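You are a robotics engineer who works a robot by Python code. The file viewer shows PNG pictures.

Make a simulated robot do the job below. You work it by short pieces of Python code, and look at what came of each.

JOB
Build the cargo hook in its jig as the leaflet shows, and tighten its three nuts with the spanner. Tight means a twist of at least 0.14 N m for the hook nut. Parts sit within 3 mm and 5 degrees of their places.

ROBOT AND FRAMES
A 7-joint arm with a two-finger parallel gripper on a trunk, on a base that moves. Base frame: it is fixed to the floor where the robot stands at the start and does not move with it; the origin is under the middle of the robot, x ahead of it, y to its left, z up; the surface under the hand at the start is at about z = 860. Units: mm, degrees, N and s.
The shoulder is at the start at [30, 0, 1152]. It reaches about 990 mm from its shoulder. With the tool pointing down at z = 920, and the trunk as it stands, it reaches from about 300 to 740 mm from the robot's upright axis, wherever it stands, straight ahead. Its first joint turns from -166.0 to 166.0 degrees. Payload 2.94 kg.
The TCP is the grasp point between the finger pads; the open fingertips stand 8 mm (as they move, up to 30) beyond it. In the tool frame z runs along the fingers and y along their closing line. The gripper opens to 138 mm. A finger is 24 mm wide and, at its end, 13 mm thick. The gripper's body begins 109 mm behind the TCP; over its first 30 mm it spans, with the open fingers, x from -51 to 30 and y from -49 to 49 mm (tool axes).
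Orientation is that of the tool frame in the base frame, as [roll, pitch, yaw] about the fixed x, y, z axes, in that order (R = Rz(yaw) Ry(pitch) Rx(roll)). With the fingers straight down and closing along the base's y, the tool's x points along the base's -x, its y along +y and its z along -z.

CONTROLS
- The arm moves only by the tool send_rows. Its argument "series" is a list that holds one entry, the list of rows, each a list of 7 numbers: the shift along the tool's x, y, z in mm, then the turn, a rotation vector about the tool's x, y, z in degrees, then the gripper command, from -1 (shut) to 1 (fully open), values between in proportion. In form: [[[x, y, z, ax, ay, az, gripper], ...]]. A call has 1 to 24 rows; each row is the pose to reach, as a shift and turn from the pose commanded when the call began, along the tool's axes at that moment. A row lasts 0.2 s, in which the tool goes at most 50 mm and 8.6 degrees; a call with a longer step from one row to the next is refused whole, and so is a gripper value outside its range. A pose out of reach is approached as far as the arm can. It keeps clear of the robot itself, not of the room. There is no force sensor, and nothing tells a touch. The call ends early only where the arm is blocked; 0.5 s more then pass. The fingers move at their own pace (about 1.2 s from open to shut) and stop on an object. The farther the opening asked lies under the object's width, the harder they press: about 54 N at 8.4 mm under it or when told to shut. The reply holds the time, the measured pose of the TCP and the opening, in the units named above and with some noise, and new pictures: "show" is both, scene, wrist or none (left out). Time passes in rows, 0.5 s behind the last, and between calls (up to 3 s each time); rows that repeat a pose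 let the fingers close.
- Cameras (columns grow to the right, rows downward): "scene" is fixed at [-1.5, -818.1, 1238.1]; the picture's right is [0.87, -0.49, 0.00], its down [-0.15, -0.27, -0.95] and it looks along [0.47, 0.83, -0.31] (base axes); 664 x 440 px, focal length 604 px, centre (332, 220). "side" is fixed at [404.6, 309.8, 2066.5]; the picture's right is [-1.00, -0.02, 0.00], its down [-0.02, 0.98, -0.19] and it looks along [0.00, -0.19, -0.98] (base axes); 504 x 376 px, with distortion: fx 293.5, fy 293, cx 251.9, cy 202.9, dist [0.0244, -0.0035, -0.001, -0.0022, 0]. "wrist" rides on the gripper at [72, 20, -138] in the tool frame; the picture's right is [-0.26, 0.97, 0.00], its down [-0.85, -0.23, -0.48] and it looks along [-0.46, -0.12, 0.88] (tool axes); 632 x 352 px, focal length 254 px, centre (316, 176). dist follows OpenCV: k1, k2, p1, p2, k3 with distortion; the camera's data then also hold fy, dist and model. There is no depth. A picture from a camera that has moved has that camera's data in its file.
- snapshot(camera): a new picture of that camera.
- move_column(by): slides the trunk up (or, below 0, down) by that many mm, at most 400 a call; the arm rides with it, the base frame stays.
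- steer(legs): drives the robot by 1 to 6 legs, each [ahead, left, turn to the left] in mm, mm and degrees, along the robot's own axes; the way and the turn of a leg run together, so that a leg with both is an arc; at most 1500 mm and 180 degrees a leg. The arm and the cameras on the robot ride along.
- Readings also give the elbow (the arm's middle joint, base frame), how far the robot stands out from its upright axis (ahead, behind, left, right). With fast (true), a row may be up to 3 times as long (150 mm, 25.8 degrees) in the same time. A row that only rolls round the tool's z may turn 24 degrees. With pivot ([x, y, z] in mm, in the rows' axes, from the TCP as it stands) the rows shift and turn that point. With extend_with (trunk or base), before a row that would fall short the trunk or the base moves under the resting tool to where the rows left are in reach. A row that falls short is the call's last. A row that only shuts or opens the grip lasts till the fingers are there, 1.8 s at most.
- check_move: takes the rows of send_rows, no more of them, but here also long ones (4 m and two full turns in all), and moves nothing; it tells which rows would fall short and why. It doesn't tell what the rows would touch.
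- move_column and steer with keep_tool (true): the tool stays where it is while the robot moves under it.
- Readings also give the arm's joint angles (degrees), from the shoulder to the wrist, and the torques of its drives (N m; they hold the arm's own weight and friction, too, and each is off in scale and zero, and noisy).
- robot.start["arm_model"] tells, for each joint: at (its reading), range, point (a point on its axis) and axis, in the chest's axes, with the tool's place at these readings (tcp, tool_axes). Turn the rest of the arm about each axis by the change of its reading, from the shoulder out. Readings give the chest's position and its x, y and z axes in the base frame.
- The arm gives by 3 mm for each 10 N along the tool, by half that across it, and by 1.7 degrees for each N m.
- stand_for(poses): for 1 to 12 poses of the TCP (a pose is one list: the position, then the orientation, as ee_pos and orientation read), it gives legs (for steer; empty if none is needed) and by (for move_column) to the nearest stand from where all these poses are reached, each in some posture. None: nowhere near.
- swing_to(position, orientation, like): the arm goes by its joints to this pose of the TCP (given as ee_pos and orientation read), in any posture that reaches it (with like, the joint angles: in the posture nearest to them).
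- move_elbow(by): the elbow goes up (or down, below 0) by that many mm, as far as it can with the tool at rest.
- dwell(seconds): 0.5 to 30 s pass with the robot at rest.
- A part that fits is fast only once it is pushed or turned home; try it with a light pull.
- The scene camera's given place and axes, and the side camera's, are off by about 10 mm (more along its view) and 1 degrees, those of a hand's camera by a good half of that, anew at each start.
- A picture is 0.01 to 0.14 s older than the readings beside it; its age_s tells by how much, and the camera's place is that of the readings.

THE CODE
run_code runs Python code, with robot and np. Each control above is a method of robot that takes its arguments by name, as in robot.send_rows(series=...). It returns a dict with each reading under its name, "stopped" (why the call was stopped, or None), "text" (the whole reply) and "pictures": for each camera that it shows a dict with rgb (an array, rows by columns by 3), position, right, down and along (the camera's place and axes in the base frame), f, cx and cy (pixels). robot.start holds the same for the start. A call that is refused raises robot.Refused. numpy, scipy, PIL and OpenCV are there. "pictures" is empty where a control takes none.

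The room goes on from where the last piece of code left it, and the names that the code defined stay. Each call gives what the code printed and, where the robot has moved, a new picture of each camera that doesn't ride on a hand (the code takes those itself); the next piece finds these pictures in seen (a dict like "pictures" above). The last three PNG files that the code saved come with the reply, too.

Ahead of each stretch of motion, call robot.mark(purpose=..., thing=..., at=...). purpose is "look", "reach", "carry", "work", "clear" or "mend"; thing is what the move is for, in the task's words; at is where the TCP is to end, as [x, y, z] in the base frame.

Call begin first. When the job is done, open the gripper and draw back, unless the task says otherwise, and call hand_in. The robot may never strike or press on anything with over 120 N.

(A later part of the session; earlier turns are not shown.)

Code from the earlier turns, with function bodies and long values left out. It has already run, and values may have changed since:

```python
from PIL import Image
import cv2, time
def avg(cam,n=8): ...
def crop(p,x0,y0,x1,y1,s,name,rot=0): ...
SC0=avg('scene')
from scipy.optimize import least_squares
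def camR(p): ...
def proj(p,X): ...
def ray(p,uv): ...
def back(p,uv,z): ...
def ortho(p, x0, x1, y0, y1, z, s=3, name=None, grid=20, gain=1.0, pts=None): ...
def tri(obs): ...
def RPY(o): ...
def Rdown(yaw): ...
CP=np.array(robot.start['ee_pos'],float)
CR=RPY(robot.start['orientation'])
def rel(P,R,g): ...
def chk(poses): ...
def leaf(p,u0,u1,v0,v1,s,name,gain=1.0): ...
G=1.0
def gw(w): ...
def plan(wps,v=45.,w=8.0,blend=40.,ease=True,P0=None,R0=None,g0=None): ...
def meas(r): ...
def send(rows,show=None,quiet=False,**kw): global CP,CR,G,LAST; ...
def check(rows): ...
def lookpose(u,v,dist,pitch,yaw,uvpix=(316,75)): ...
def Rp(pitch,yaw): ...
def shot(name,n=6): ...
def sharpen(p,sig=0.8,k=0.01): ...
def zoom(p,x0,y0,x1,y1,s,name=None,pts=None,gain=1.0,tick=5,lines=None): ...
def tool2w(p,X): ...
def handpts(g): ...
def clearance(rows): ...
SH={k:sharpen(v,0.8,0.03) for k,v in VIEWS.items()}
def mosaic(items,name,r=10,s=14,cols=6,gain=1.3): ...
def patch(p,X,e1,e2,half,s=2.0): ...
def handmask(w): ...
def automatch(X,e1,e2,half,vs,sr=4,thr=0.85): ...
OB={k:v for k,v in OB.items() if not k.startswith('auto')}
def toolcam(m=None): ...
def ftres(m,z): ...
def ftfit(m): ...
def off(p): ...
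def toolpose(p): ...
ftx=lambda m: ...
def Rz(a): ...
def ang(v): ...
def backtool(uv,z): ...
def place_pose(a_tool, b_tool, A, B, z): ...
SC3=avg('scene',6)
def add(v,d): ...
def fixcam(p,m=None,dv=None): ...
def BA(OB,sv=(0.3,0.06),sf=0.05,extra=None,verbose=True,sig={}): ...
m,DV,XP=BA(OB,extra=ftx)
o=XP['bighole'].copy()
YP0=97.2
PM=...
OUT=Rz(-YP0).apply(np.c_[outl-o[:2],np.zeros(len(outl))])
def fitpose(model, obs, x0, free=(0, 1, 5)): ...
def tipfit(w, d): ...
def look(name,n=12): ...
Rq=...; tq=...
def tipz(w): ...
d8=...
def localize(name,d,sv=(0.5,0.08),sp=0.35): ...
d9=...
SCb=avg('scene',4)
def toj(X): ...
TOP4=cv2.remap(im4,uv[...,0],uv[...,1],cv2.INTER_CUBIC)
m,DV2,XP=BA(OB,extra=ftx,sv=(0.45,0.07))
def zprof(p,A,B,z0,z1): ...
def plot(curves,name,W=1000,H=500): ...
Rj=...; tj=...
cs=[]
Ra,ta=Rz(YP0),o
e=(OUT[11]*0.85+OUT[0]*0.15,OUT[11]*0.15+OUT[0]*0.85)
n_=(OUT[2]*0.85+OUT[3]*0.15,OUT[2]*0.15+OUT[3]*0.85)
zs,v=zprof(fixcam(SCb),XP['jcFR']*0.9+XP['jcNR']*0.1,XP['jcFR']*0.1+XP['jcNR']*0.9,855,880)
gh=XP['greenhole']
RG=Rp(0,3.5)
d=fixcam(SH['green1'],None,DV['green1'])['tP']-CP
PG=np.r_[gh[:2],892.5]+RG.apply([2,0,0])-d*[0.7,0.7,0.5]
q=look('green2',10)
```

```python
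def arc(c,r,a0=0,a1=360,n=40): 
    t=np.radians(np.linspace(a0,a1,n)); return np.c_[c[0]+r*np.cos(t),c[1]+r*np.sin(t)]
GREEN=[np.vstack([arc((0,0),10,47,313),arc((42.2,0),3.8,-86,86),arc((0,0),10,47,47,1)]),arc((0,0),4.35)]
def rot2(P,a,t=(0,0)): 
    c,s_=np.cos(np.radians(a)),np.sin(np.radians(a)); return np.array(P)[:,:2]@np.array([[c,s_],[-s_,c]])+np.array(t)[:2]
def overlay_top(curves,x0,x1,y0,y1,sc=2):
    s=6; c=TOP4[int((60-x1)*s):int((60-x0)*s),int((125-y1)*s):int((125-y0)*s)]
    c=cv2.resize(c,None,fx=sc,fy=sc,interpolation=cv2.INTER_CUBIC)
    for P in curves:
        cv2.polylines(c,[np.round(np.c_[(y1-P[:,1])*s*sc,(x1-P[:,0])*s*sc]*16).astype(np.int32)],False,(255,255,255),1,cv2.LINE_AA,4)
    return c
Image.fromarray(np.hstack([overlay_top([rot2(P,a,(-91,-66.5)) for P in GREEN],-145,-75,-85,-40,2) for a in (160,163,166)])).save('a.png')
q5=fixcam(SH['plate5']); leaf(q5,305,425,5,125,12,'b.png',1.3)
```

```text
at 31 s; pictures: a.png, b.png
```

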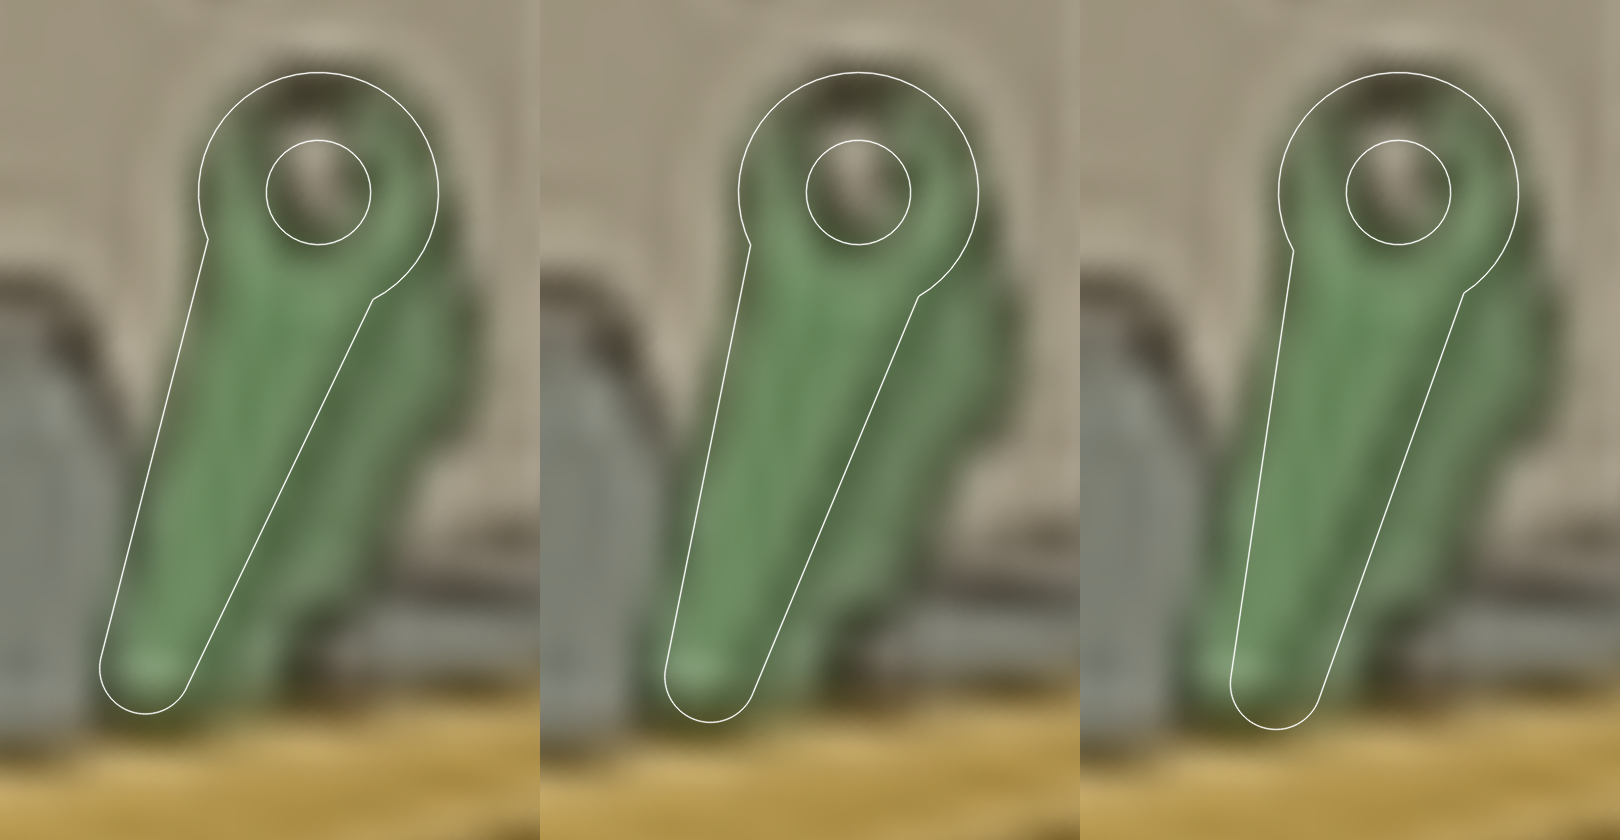

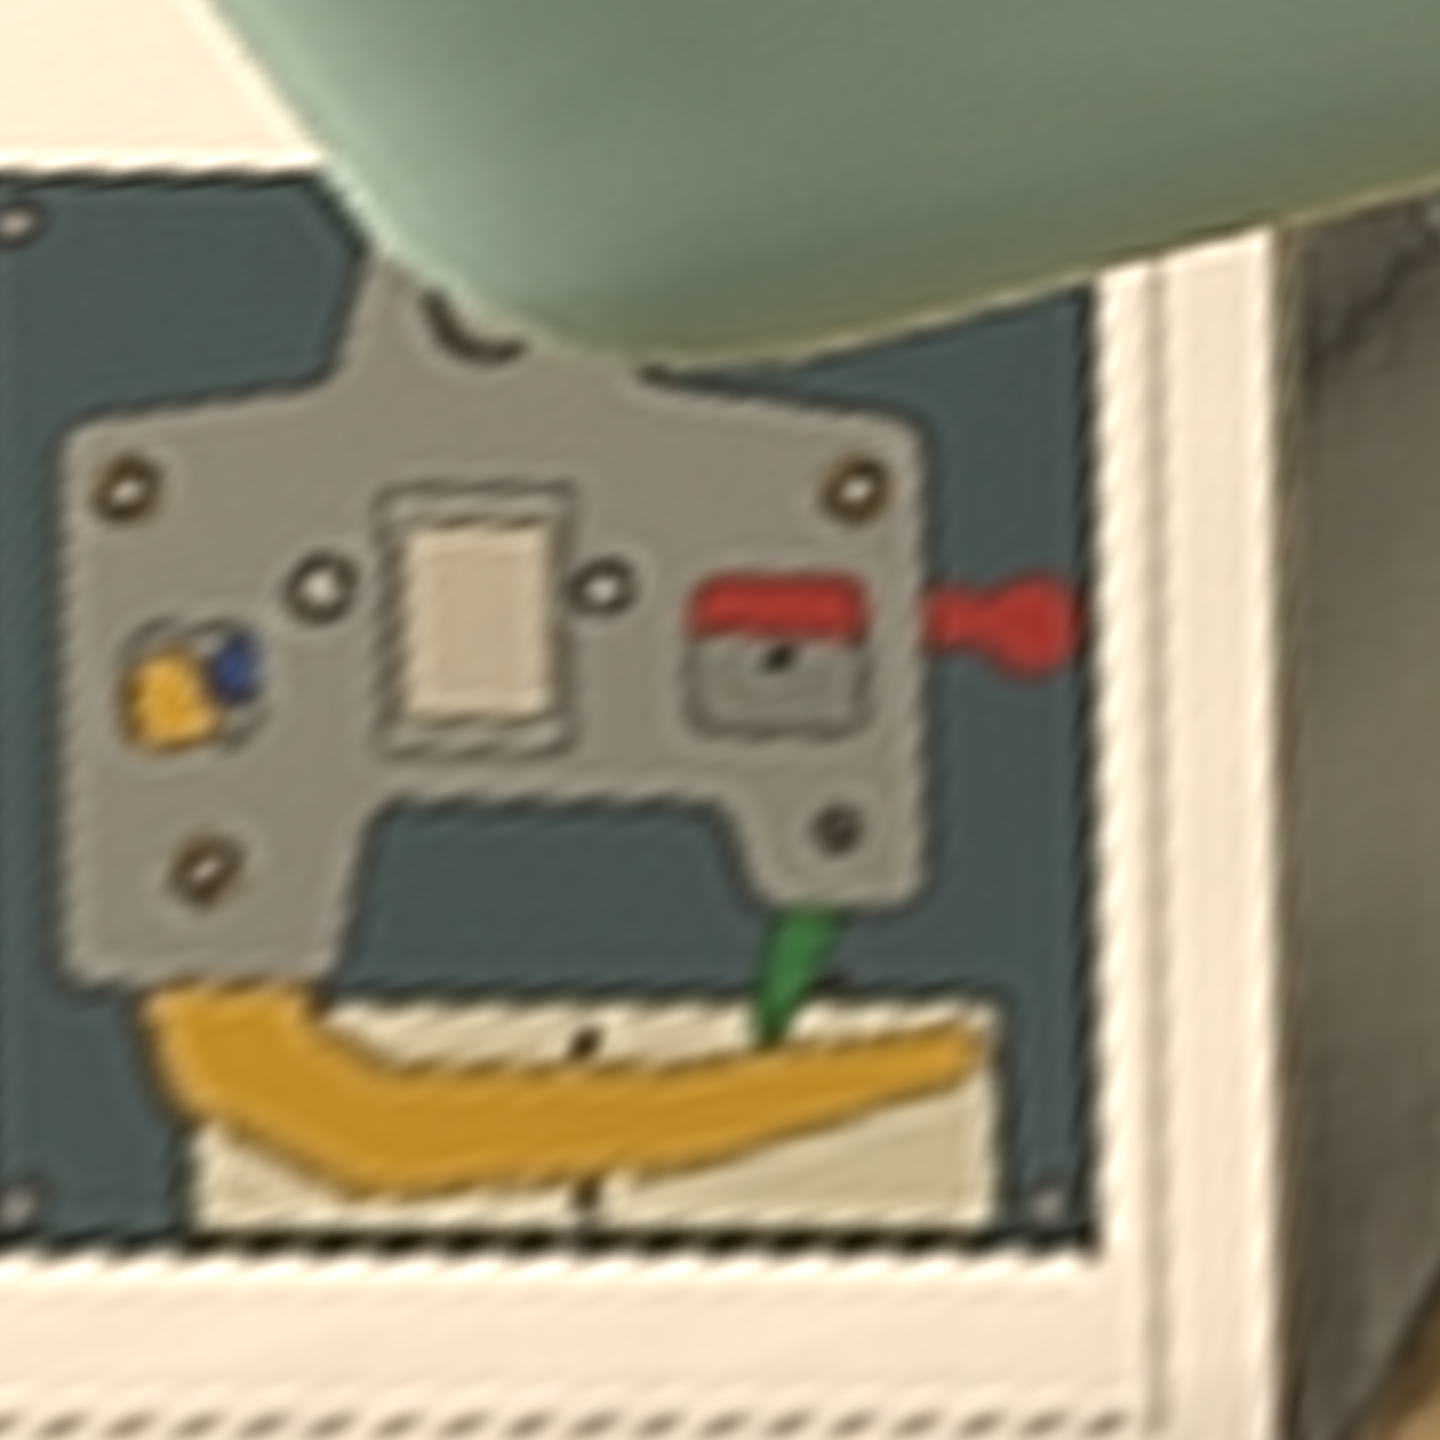

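```python
JY=6.6
tz=892.6-877.4
gh_t,gt_t=backtool([(314.2,168.0),(296.0,111.0)],tz); print(gh_t,gt_t,ang(gt_t-gh_t))
def dirv(a): return np.array([np.cos(np.radians(a)),np.sin(np.radians(a)),0])
A=XP['P_greenpost']
PH,RH,yw=place_pose(gh_t,gt_t,A,A+dirv(JY+161.3),938.); print(PH,yw)
rows=plan([(CP+[0,0,45],CR,G),((345,-120,960),Rp(0,-5),G),(PH+[2,-15,14],RH,G),(PH,RH,G)],v=45,blend=35)
print(len(rows),check(rows))
robot.mark(purpose='carry',thing='green keeper',at=[PH[0],PH[1],911])
r=send(rows)
q=look('green3')
LM=['padpin1','padpin2','keeppin','padFR','padFL','padNR','padNL','scNR','smallpin','bigpin','P_hookstud','P_studL','P_studR','P_redpost','P_bluepost','P_greenpost','P_g1','P_g2','jcFR','jcFL','jcNR','scFR','scFL']
zoom(q,130,0,630,300,3.7,'a.png',pts=proj(q,[XP[k] for k in LM]),tick=20,gain=1.2)
```

```text
[-1.45 -0.16 15.2 ] [41.1  -0.91 15.2 ] -1.0207840808857886
[331.74  58.52 938.  ] -13.120784080885414
11 every row is in reach
t 33.2 cmd [331.74  58.52 938.  ] err [ 0.16 -0.72  1.9 ] rot err [-0.02 -0.1  -0.18] w 20.0 
  q [4.1, 11.5, 15.8, 139.1, -6.2, 29.7, 30.0] tq [-0.21, -10.38, 0.18, -4.56, 0.12, -0.06, 0.02] chest [-0.1, -0.5, 1151.9]
at 33 s; pictures: scene, side, a.png
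```

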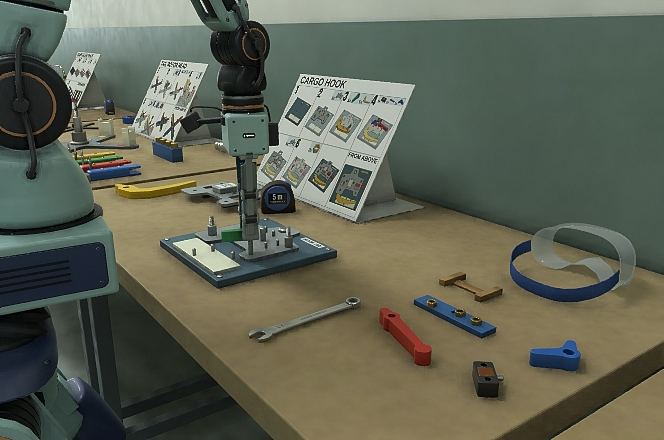

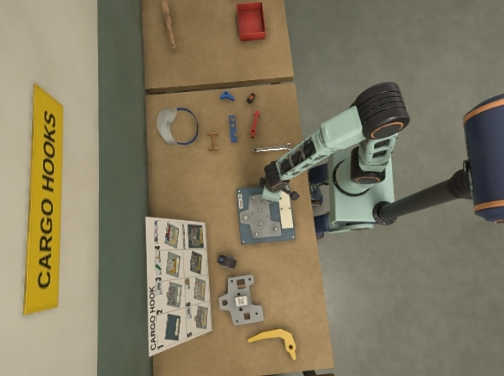

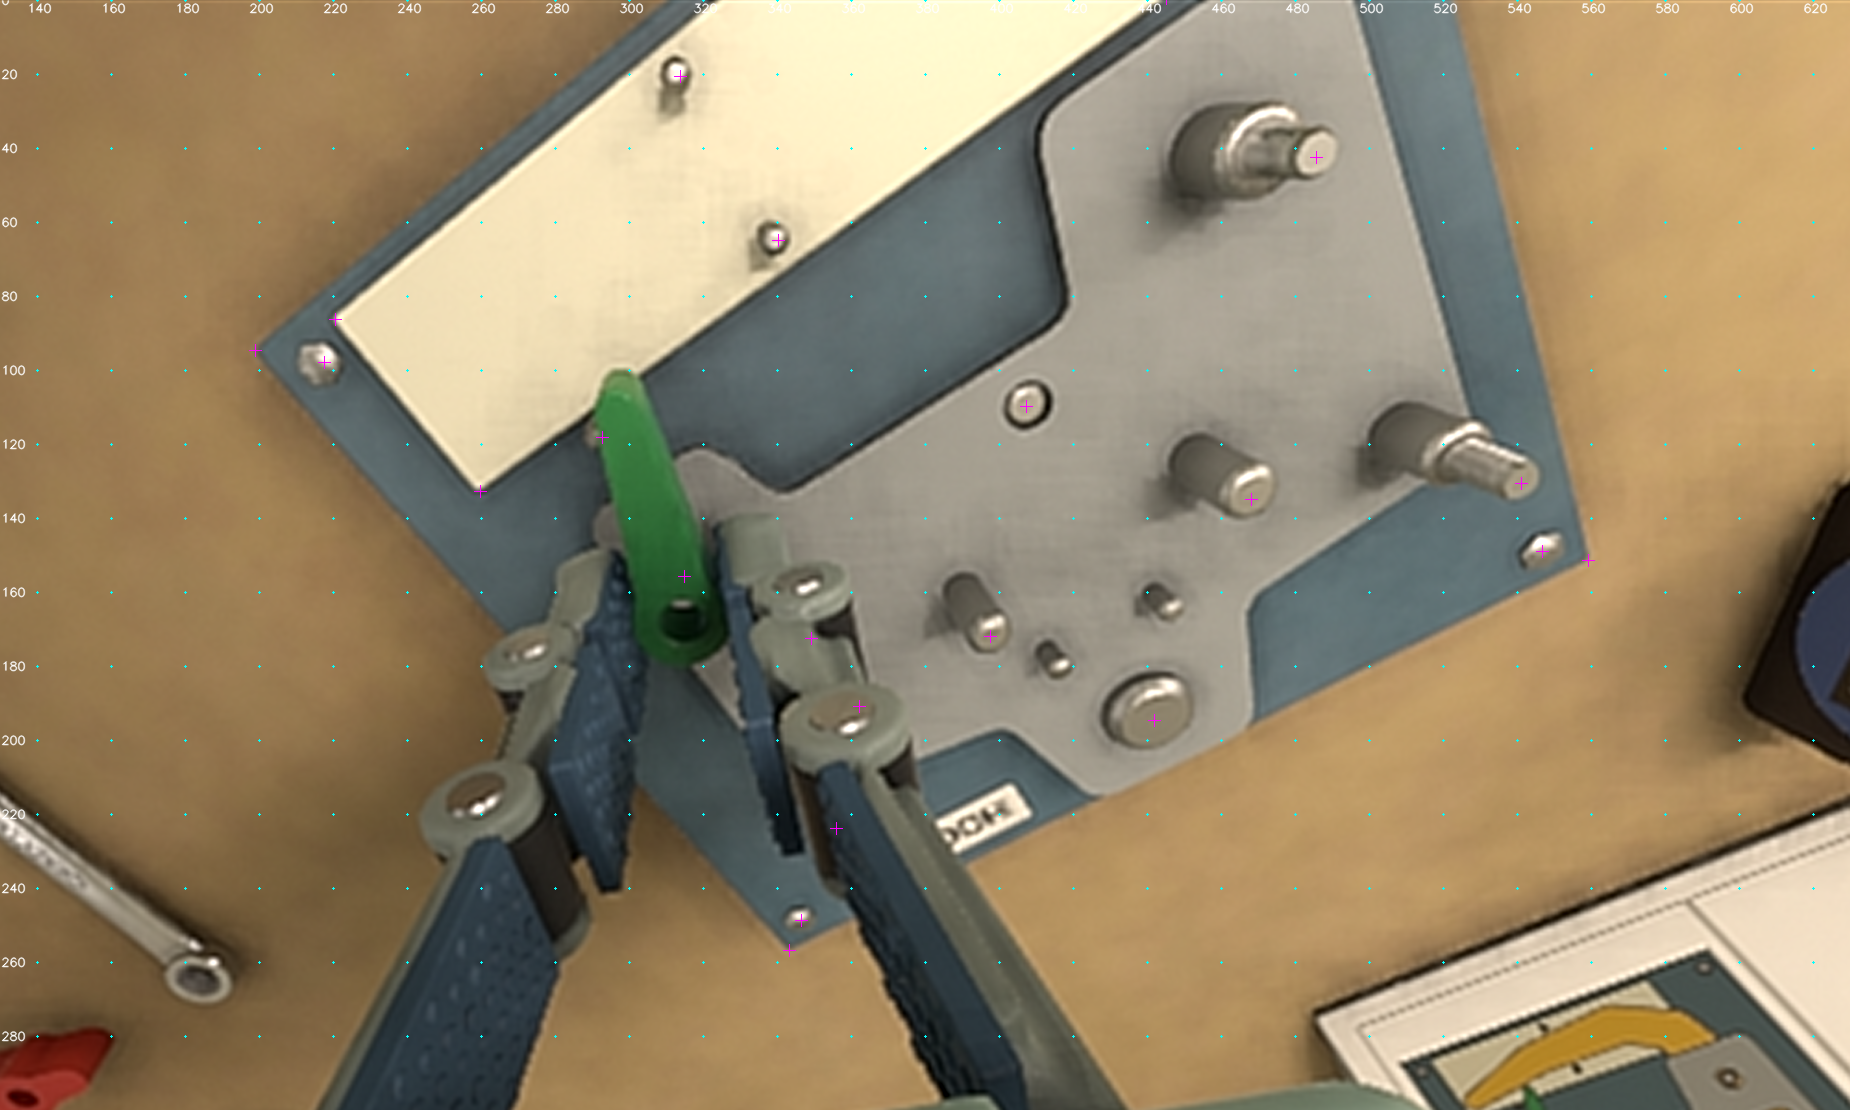

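```python
def predict(q,keys): return {k:tuple(proj(q,XP[k])[0].round(1)) for k in keys}
d3=predict(q,['padpin1','padpin2','padFR','padNR','scNR','jcNR','smallpin','bigpin','P_hookstud','P_studL','P_redpost','P_bluepost','jcFR','jcFL','scFR','scFL'])
d3['P_sol1']=(415.8,179.8); d3['P_sol2']=(446.7,164.2); d3['P_smallhole']=(407.7,109.0); d3['ghole']=(314.2,168.0)
mosaic([(SH['green3'],uv,k) for k,uv in d3.items()],'a.png',r=11,s=15,cols=5,gain=1.2)
```

```text
at 33 s; pictures: a.png
```

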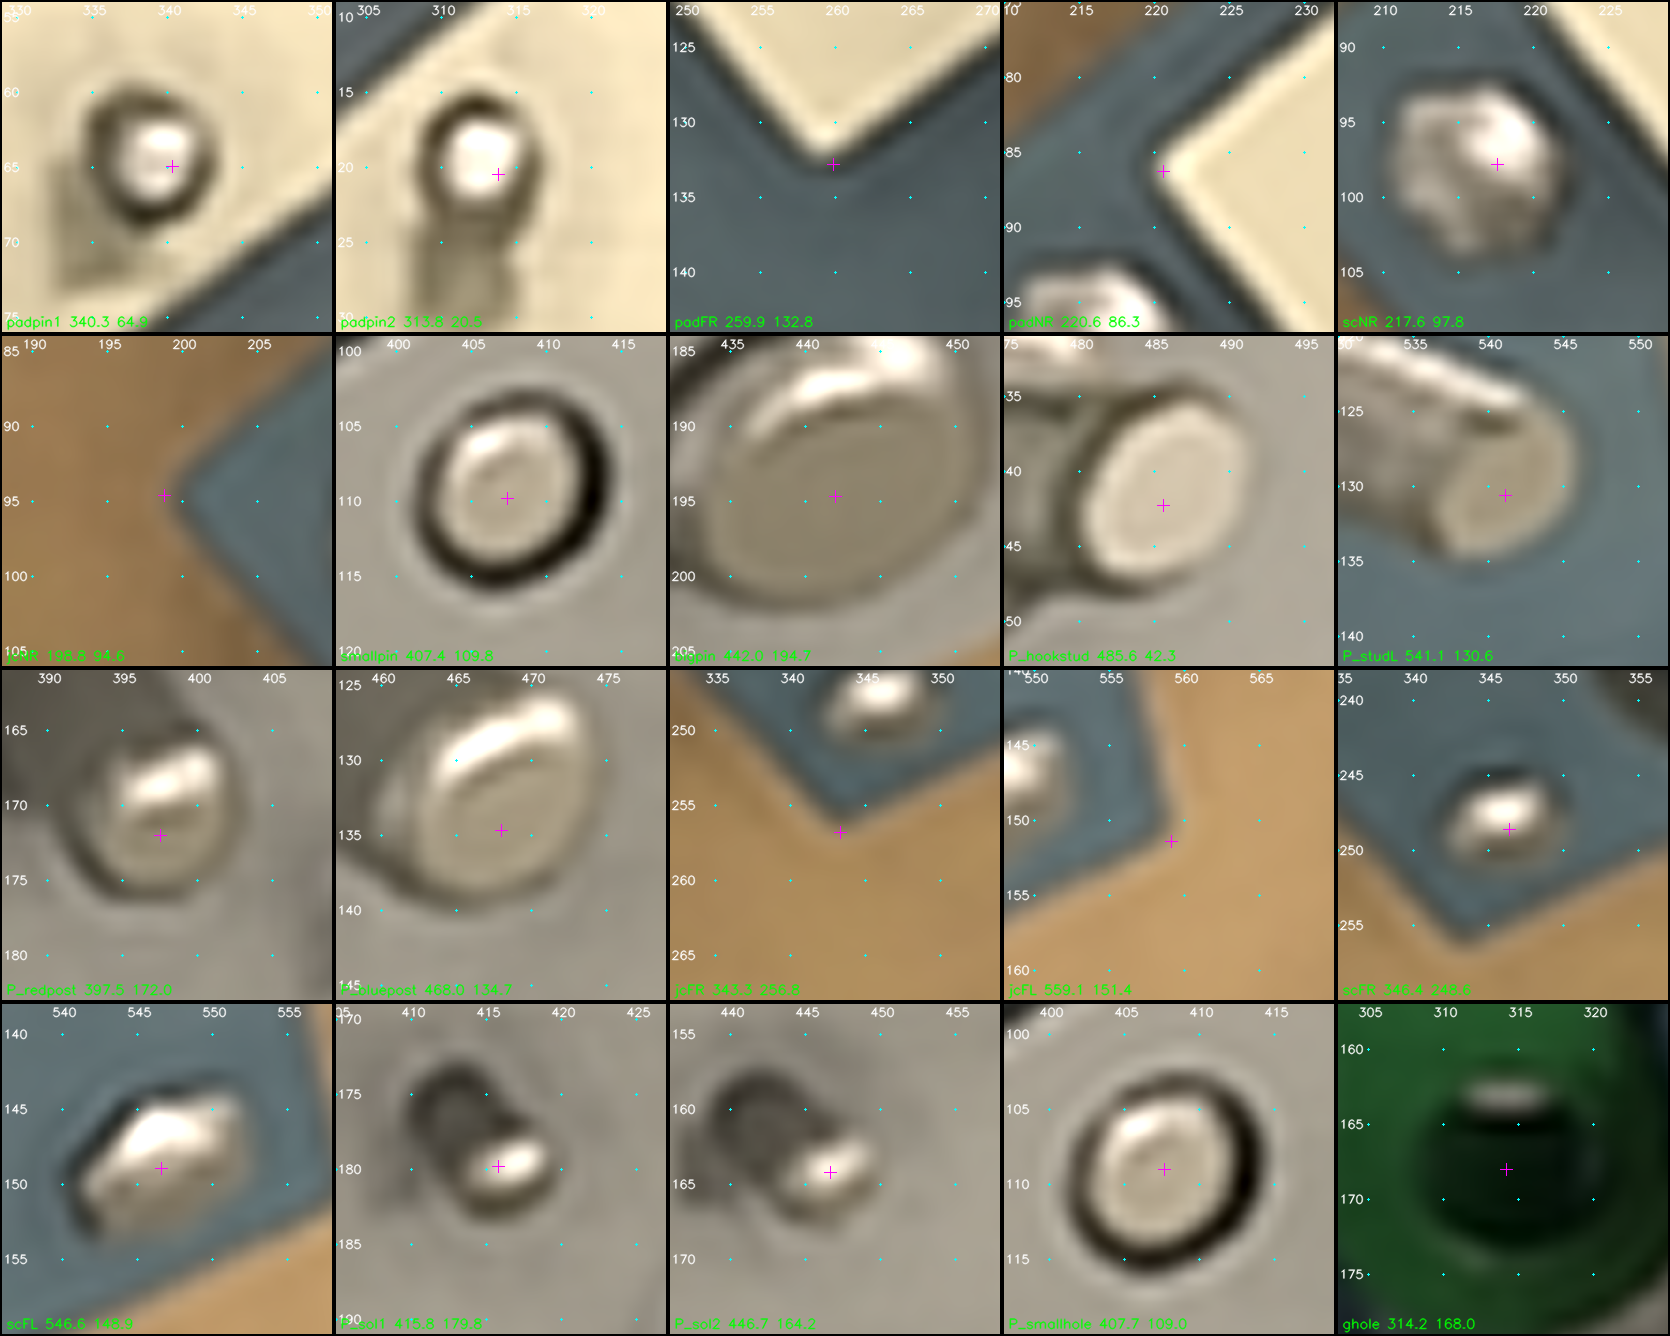

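```python
add('green3',{'padpin1':(339.4,64.9),'padpin2':(312.6,19.8),'padFR':(259.2,132.7),'padNR':(219.9,85.8),'scNR':(216.3,98.2),'jcNR':(198.8,94.3),'smallpin':(407.3,109.9),'bigpin':(442.2,194.8),'P_hookstud':(485.7,41.4),'P_studL':(541.3,129.8),
 'P_redpost':(397.7,172.2),'P_bluepost':(468.1,134.3),'jcFR':(343.3,256.5),'jcFL':(559.1,151.3),'scFR':(346.0,248.5),'scFL':(546.8,148.8),'P_smallhole':(407.7,109.1),'P_sol1':(416.4,180.6),'P_sol2':(447.3,165.1)})
add('scene',{'P_sol1':(272.9,229.7),'P_sol2':(265.2,225.8)})
add('plate10',{})
t=time.time()
m,DV2,XP=BA(OB,extra=ftx,sv=(0.45,0.07),verbose=False); MOUNT=m.copy(); DV.update(DV2); print(time.time()-t,m,DV['green3'])
def refit_plate():
    o=XP['bighole'].copy(); o[2]=866.35
    PM={k:Rz(-YP0).apply(XP[k]-o) for k in ['bighole','smallhole','bluepost','redpost','greenpost','hookstud','studL','studR','g1','g2','sol1','sol2']}
    ks=[k for k in PM if 'P_'+k in XP]
    s=least_squares(lambda x:(Rz(x[3]).apply([PM[k] for k in ks])+x[:3]-np.array([XP['P_'+k] for k in ks])).ravel(),[432,141,879,6],loss='soft_l1',f_scale=0.4)
    print(s.x)
    for k in ks: print(k,XP['P_'+k],Rz(s.x[3]).apply(PM[k])+s.x[:3]-XP['P_'+k])
refit_plate()
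q=fixcam(SH['green3'],None,DV['green3'])
gh_t,gt_t=backtool([(314.3,167.8),(296.0,111.0)],tz)
print(q['tP']-CP,q['tP']+q['tR']@gh_t-XP['P_greenpost'],ang(q['tR']@(gt_t-gh_t))-JY)
```

```text
33.52933430671692 [ 6.09  1.63 -8.55 -0.16 -0.46 -0.43 -0.01] [ 0.35  0.15 -0.27  0.    0.   -0.04]
[431.86 141.2  879.86   6.09]
smallhole [342.1 139.4 879.2] [-0.15 -0.07  0.64]
bluepost [371.82 168.42 904.09] [-0.44  0.46 -0.48]
redpost [377.46 110.89 903.83] [ 0.21  0.1  -0.74]
greenpost [333.05  57.93 903.07] [-0.41  0.04  0.14]
hookstud [311.07 186.18 914.3 ] [-0.33 -0.02 -0.1 ]
studL [386.23 210.34 915.02] [ 1.39 -0.99 -0.96]
studR [402.89  61.28 913.35] [0.68 1.02 0.85]
g1 [389.51  76.8  890.15] [-0.02 -0.49  0.31]
g2 [366.8   74.17 889.85] [-0.39 -0.53  0.41]
sol1 [402.54 123.88 890.52] [ 0.61  0.36 -0.61]
sol2 [400.12 152.06 890.44] [0.03 0.01 0.09]
[ 0.27 -0.46  0.8 ] [ 0.19 -0.15 20.54] 161.26779152410944
at 33 s; pictures: none, as the robot has not moved
```

```python
PH=CP+[-0.3,0.15,0]
robot.mark(purpose='carry',thing='green keeper',at=[PH[0],PH[1],909.5])
r=send([(np.r_[PH[:2],z],RH,G) for z in (936,933.5,931,928,924,919,914,911,909.5)])
q=look('green4',8)
zoom(q,200,40,480,260,6,'a.png',pts=proj(q,[XP[k] for k in LM]),tick=20,gain=1.2)
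```

```text
t 35.2 cmd [331.44  58.67 909.5 ] err [ 0.16 -0.47  2.3 ] rot err [ 0.03 -0.31  0.02] w 20.0 
  q [4.4, 16.5, 16.4, 139.9, -11.1, 24.4, 34.8] tq [-0.88, -9.46, -0.19, -3.24, 0.03, 0.0, 0.06] chest [0.7, -0.2, 1152.9]
at 35 s; pictures: scene, side, a.png
```

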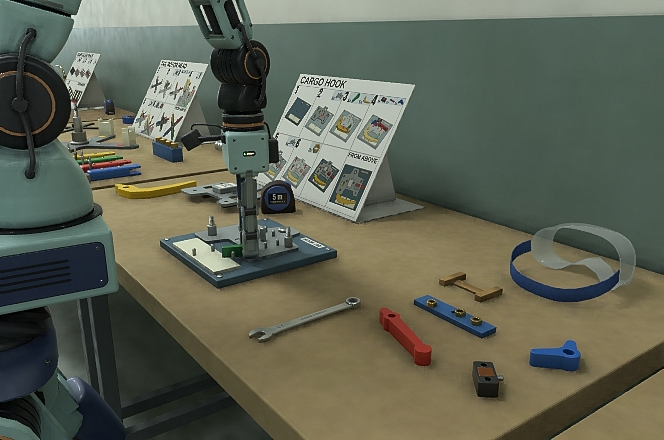

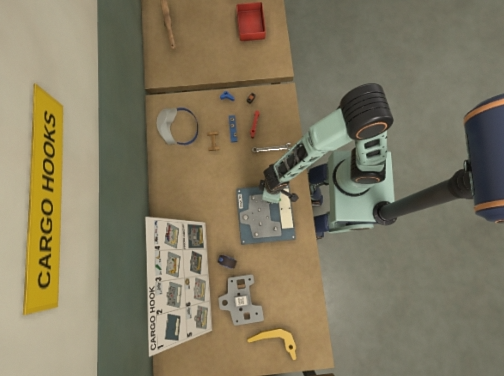

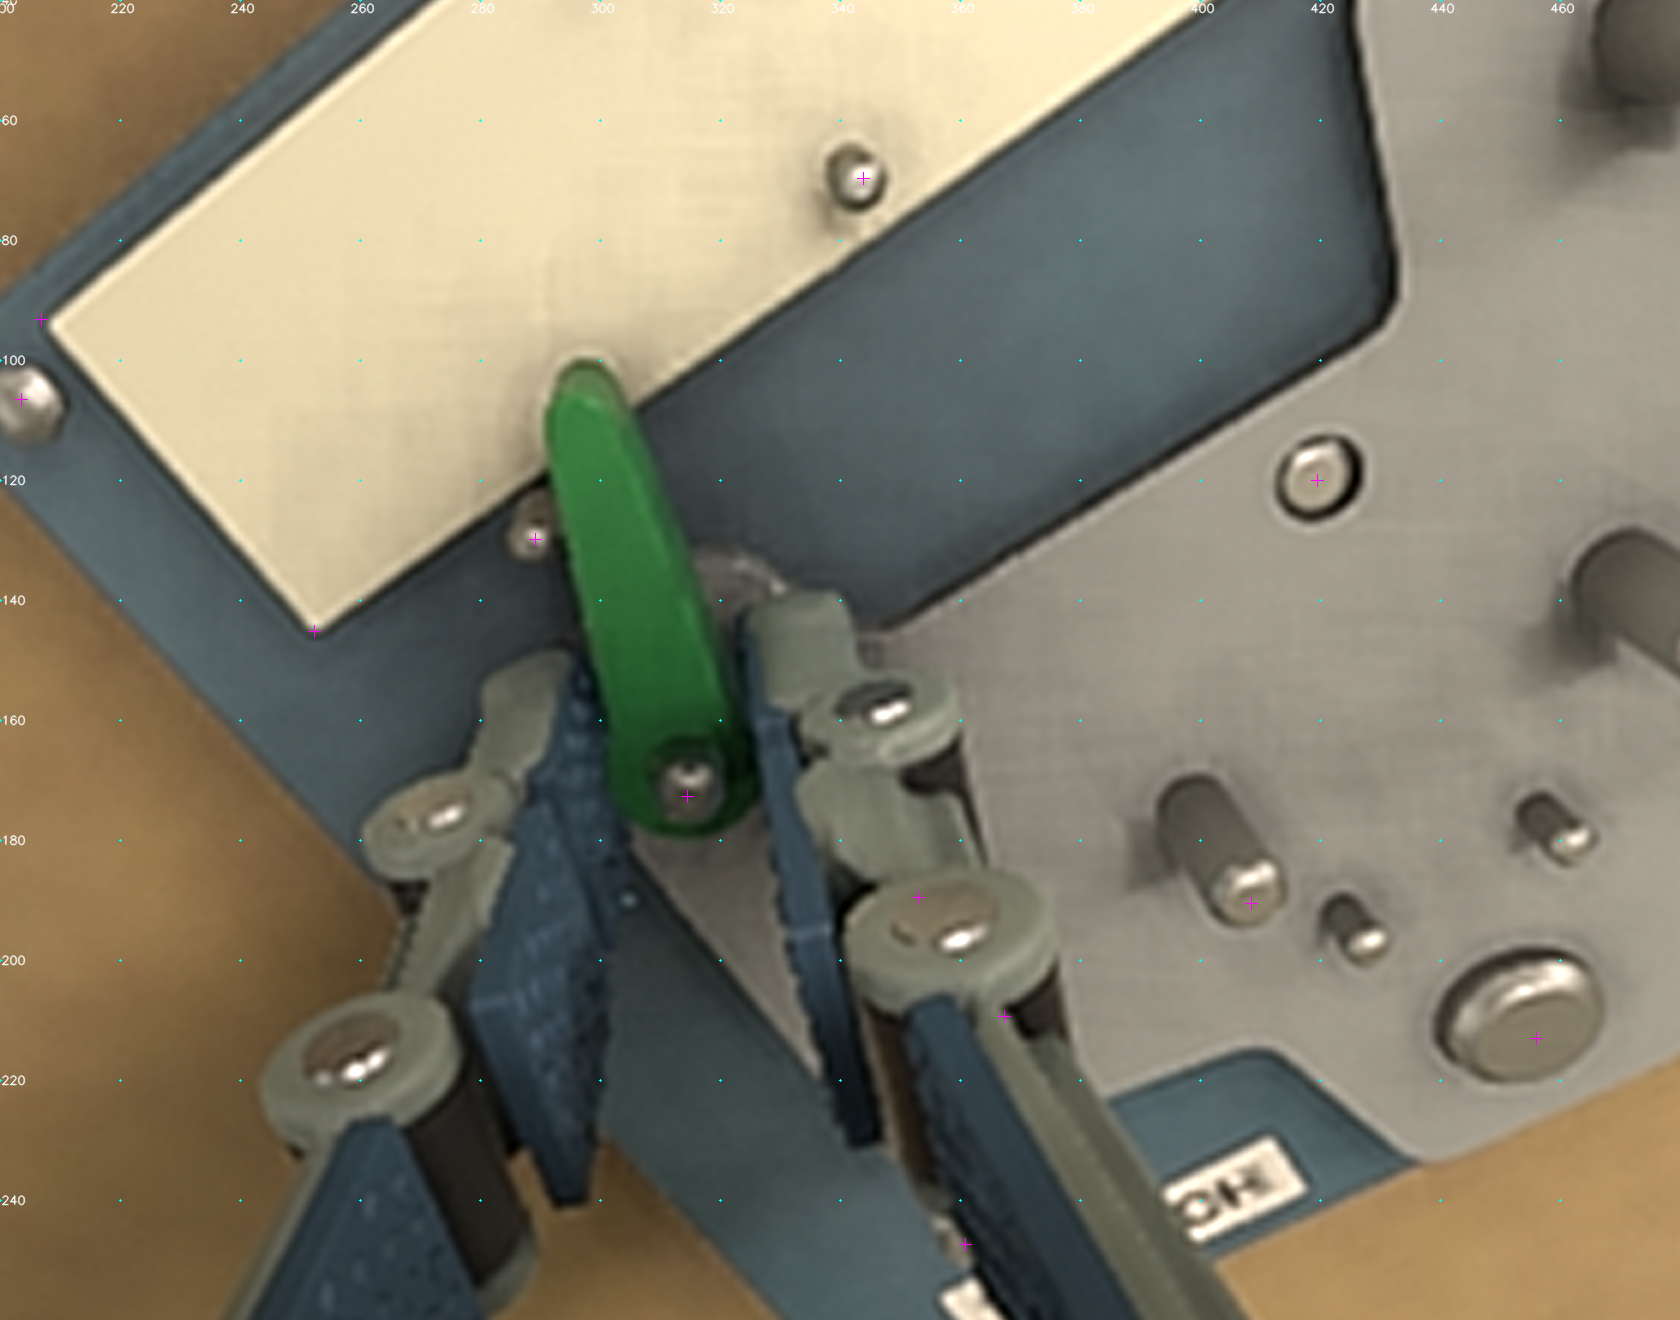

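```python
SIs=fixcam(sharpen(avg('side',8),0.7,0.05)); SCs=fixcam(avg('scene',4))
a=ortho(SIs,210,440,520,700,877,5,grid=10); b=ortho(SCs,210,440,520,700,877,5,grid=10)
Image.fromarray(np.hstack([a,b])).save('a.png')
zoom(SCs,108,170,270,215,11,'b.png')
```

```text
at 35 s; pictures: a.png, b.png
```

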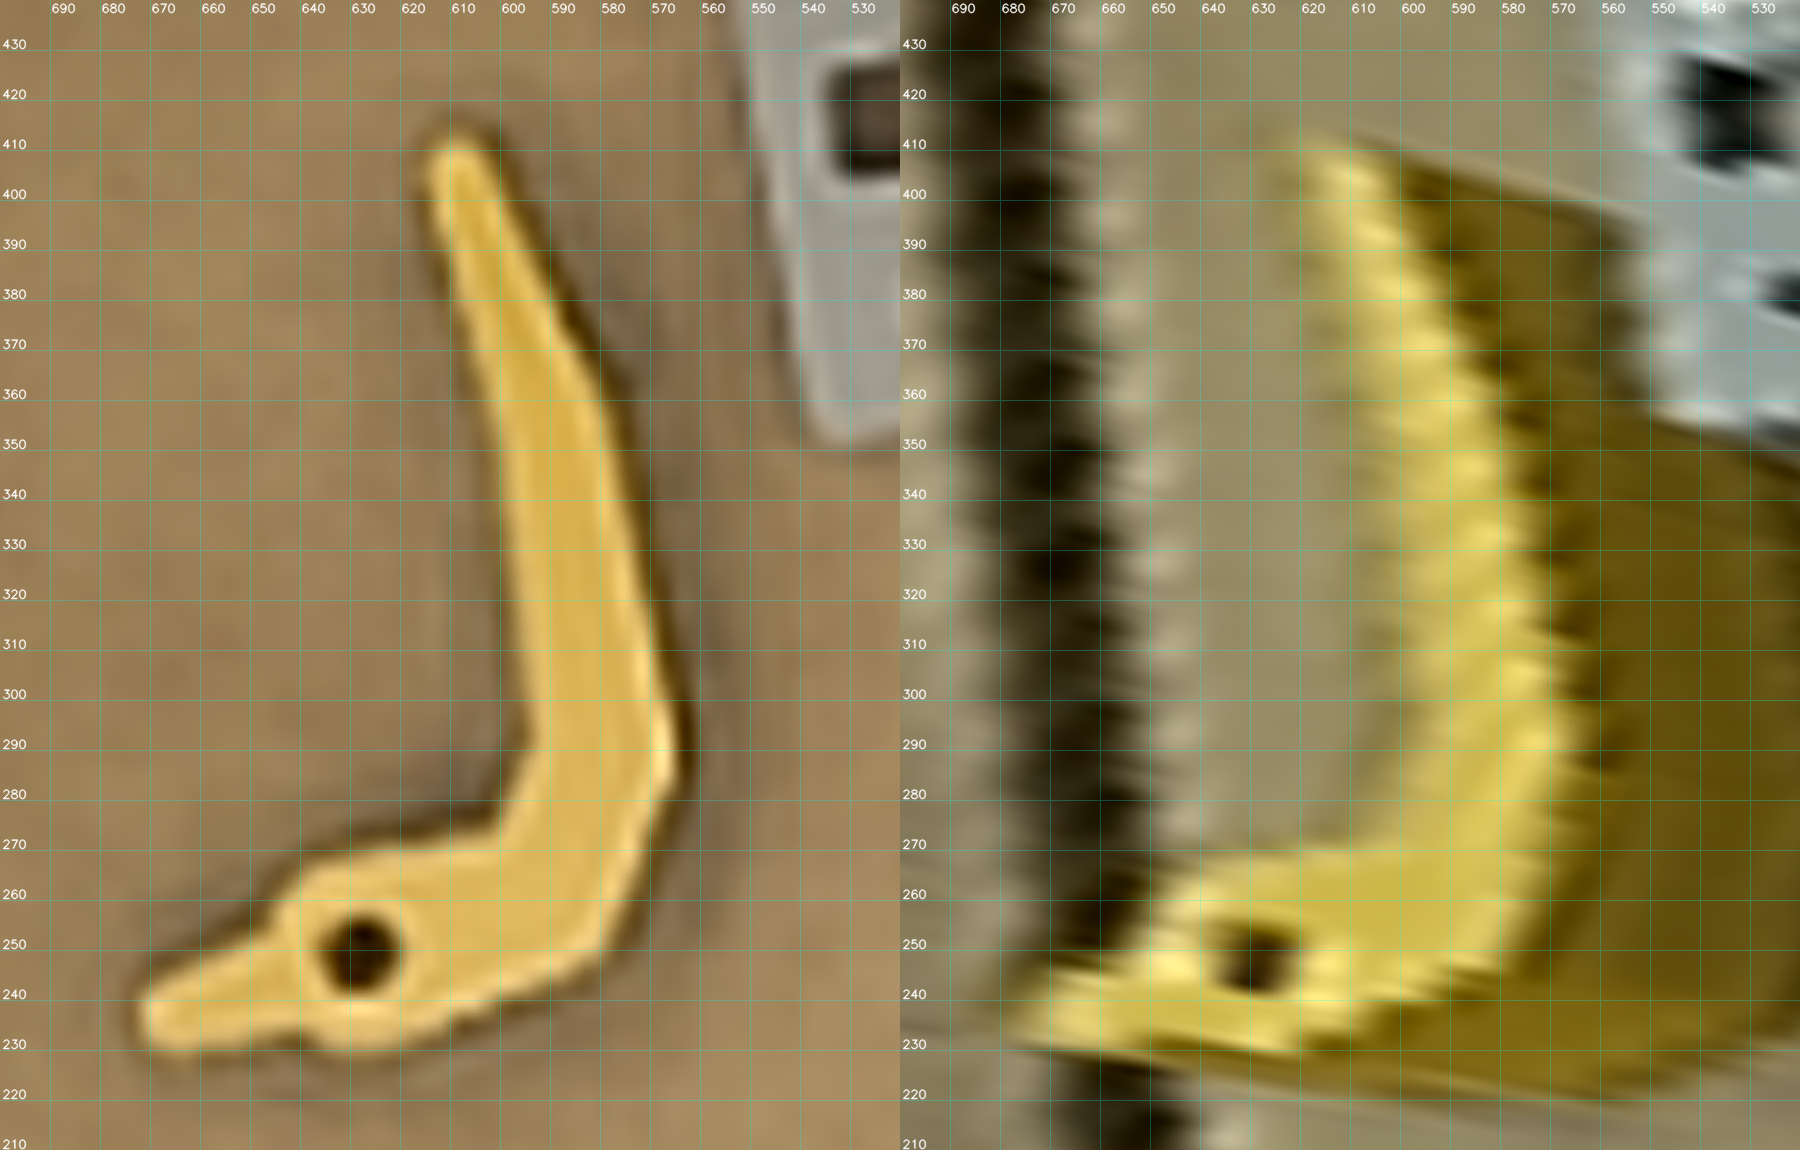

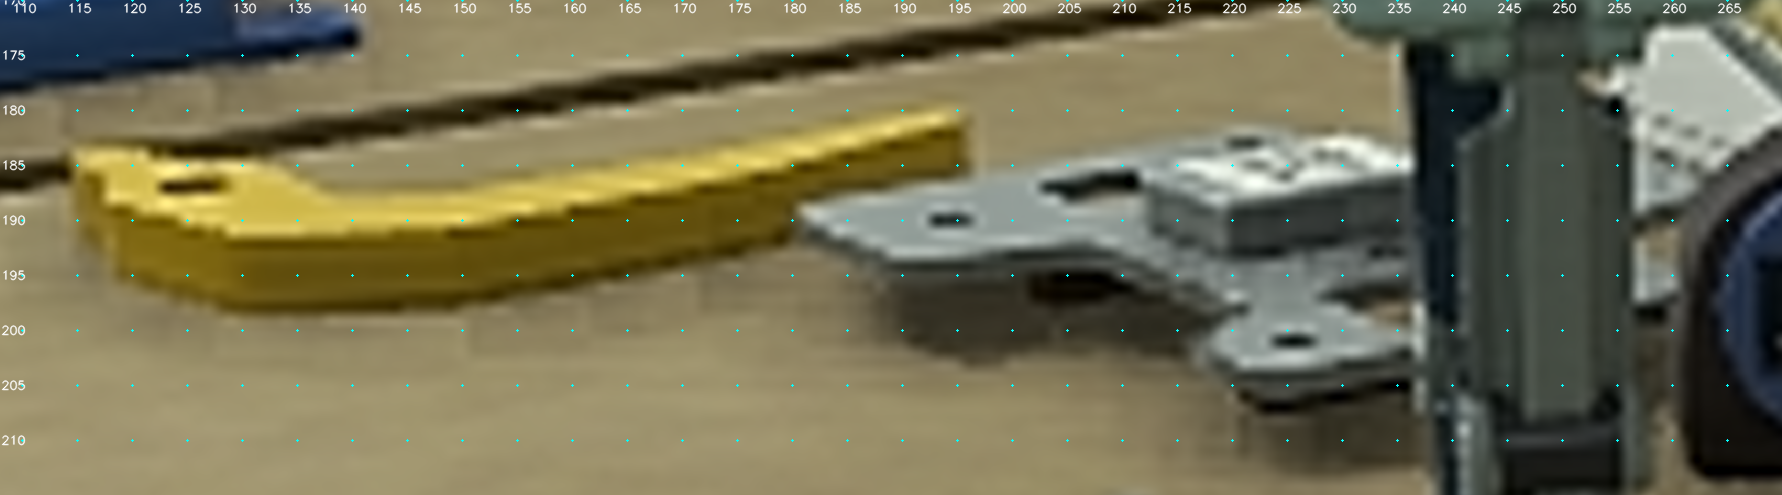

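```python
PGk=np.array([306,581.5,892.5]); RGk=Rp(0,8.8)
PPk=np.array([264.5,129,910.]); RPk=Rp(0,-80.4)
seq=[(CP+[0,0,55],CR,1),((380,330,975),Rp(0,0),1),(PGk+[0,0,45],RGk,1),(PGk,RGk,1),(PGk+[0,0,70],RGk,1),((300,350,965),Rp(0,-35),1),(PPk+[0,0,45],RPk,1),(PPk+[0,0,20],RPk,1),(PPk,RPk,1)]
print(robot.check_move(series=[[rel(*a) for a in seq]])['text'])
print(robot.stand_for(poses=[[*PPk,180,0,180-80.4],[*(PPk+[0,0,45]),180,0,180-80.4]])['text'])
```

```text
every row is in reach
legs: []
by: 0.0
at 35 s; pictures: scene, side
```

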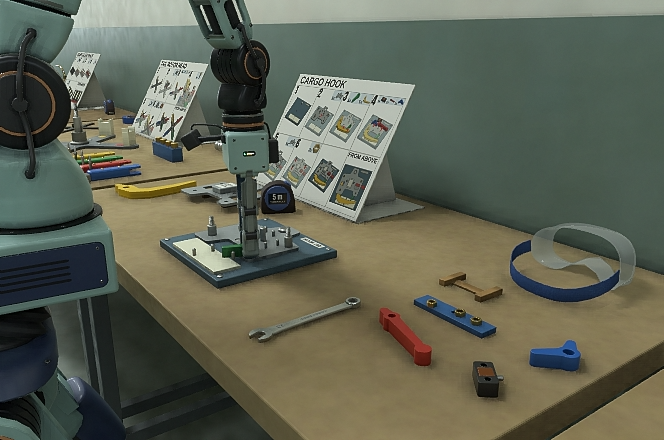

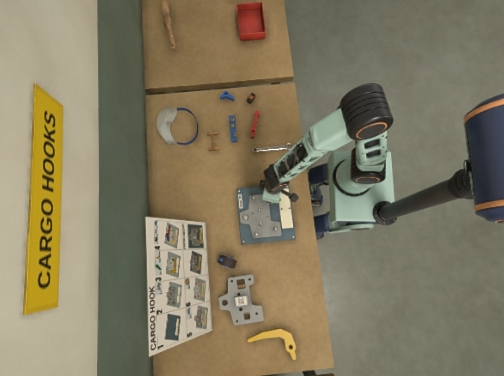

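```python
robot.mark(purpose='clear',thing='green keeper',at=(CP+[0,0,50]).tolist())
r=send([(CP,CR,gw(30))],quiet=True)
PA=PGk+[0,0,45]
rows=plan([(CP+[0,0,52],CR,gw(30)),((335,250,968),Rp(0,-3),gw(40)),(PA+[3,-35,20],RGk,gw(44)),(PA,RGk,gw(44))],blend=35)
print(len(rows),check(rows))
robot.mark(purpose='reach',thing='hook',at=PGk.tolist())
r=send(rows)
q=look('hook1')
zoom(q,130,0,530,300,4.5,'a.png',tick=20,gain=1.1)
ortho(q,215,425,545,690,877,7,'b.png',grid=10)
zoom(avg('scene',3),150,205,345,295,8,'c.png',tick=0)
```

```text
14 every row is in reach
t 39.1 cmd [306.  581.5 937.5] err [ 0.3 -0.7  0.4] rot err [-0.46  0.33  0.  ] w 43.7 
  q [-52.3, 57.4, 25.1, 60.5, -22.8, 67.0, 67.2] tq [0.05, -23.21, 2.35, -6.93, 0.02, 0.0, 0.07] chest [0.9, -0.2, 1152.4]
at 39 s; pictures: scene, side, a.png, b.png, c.png
```

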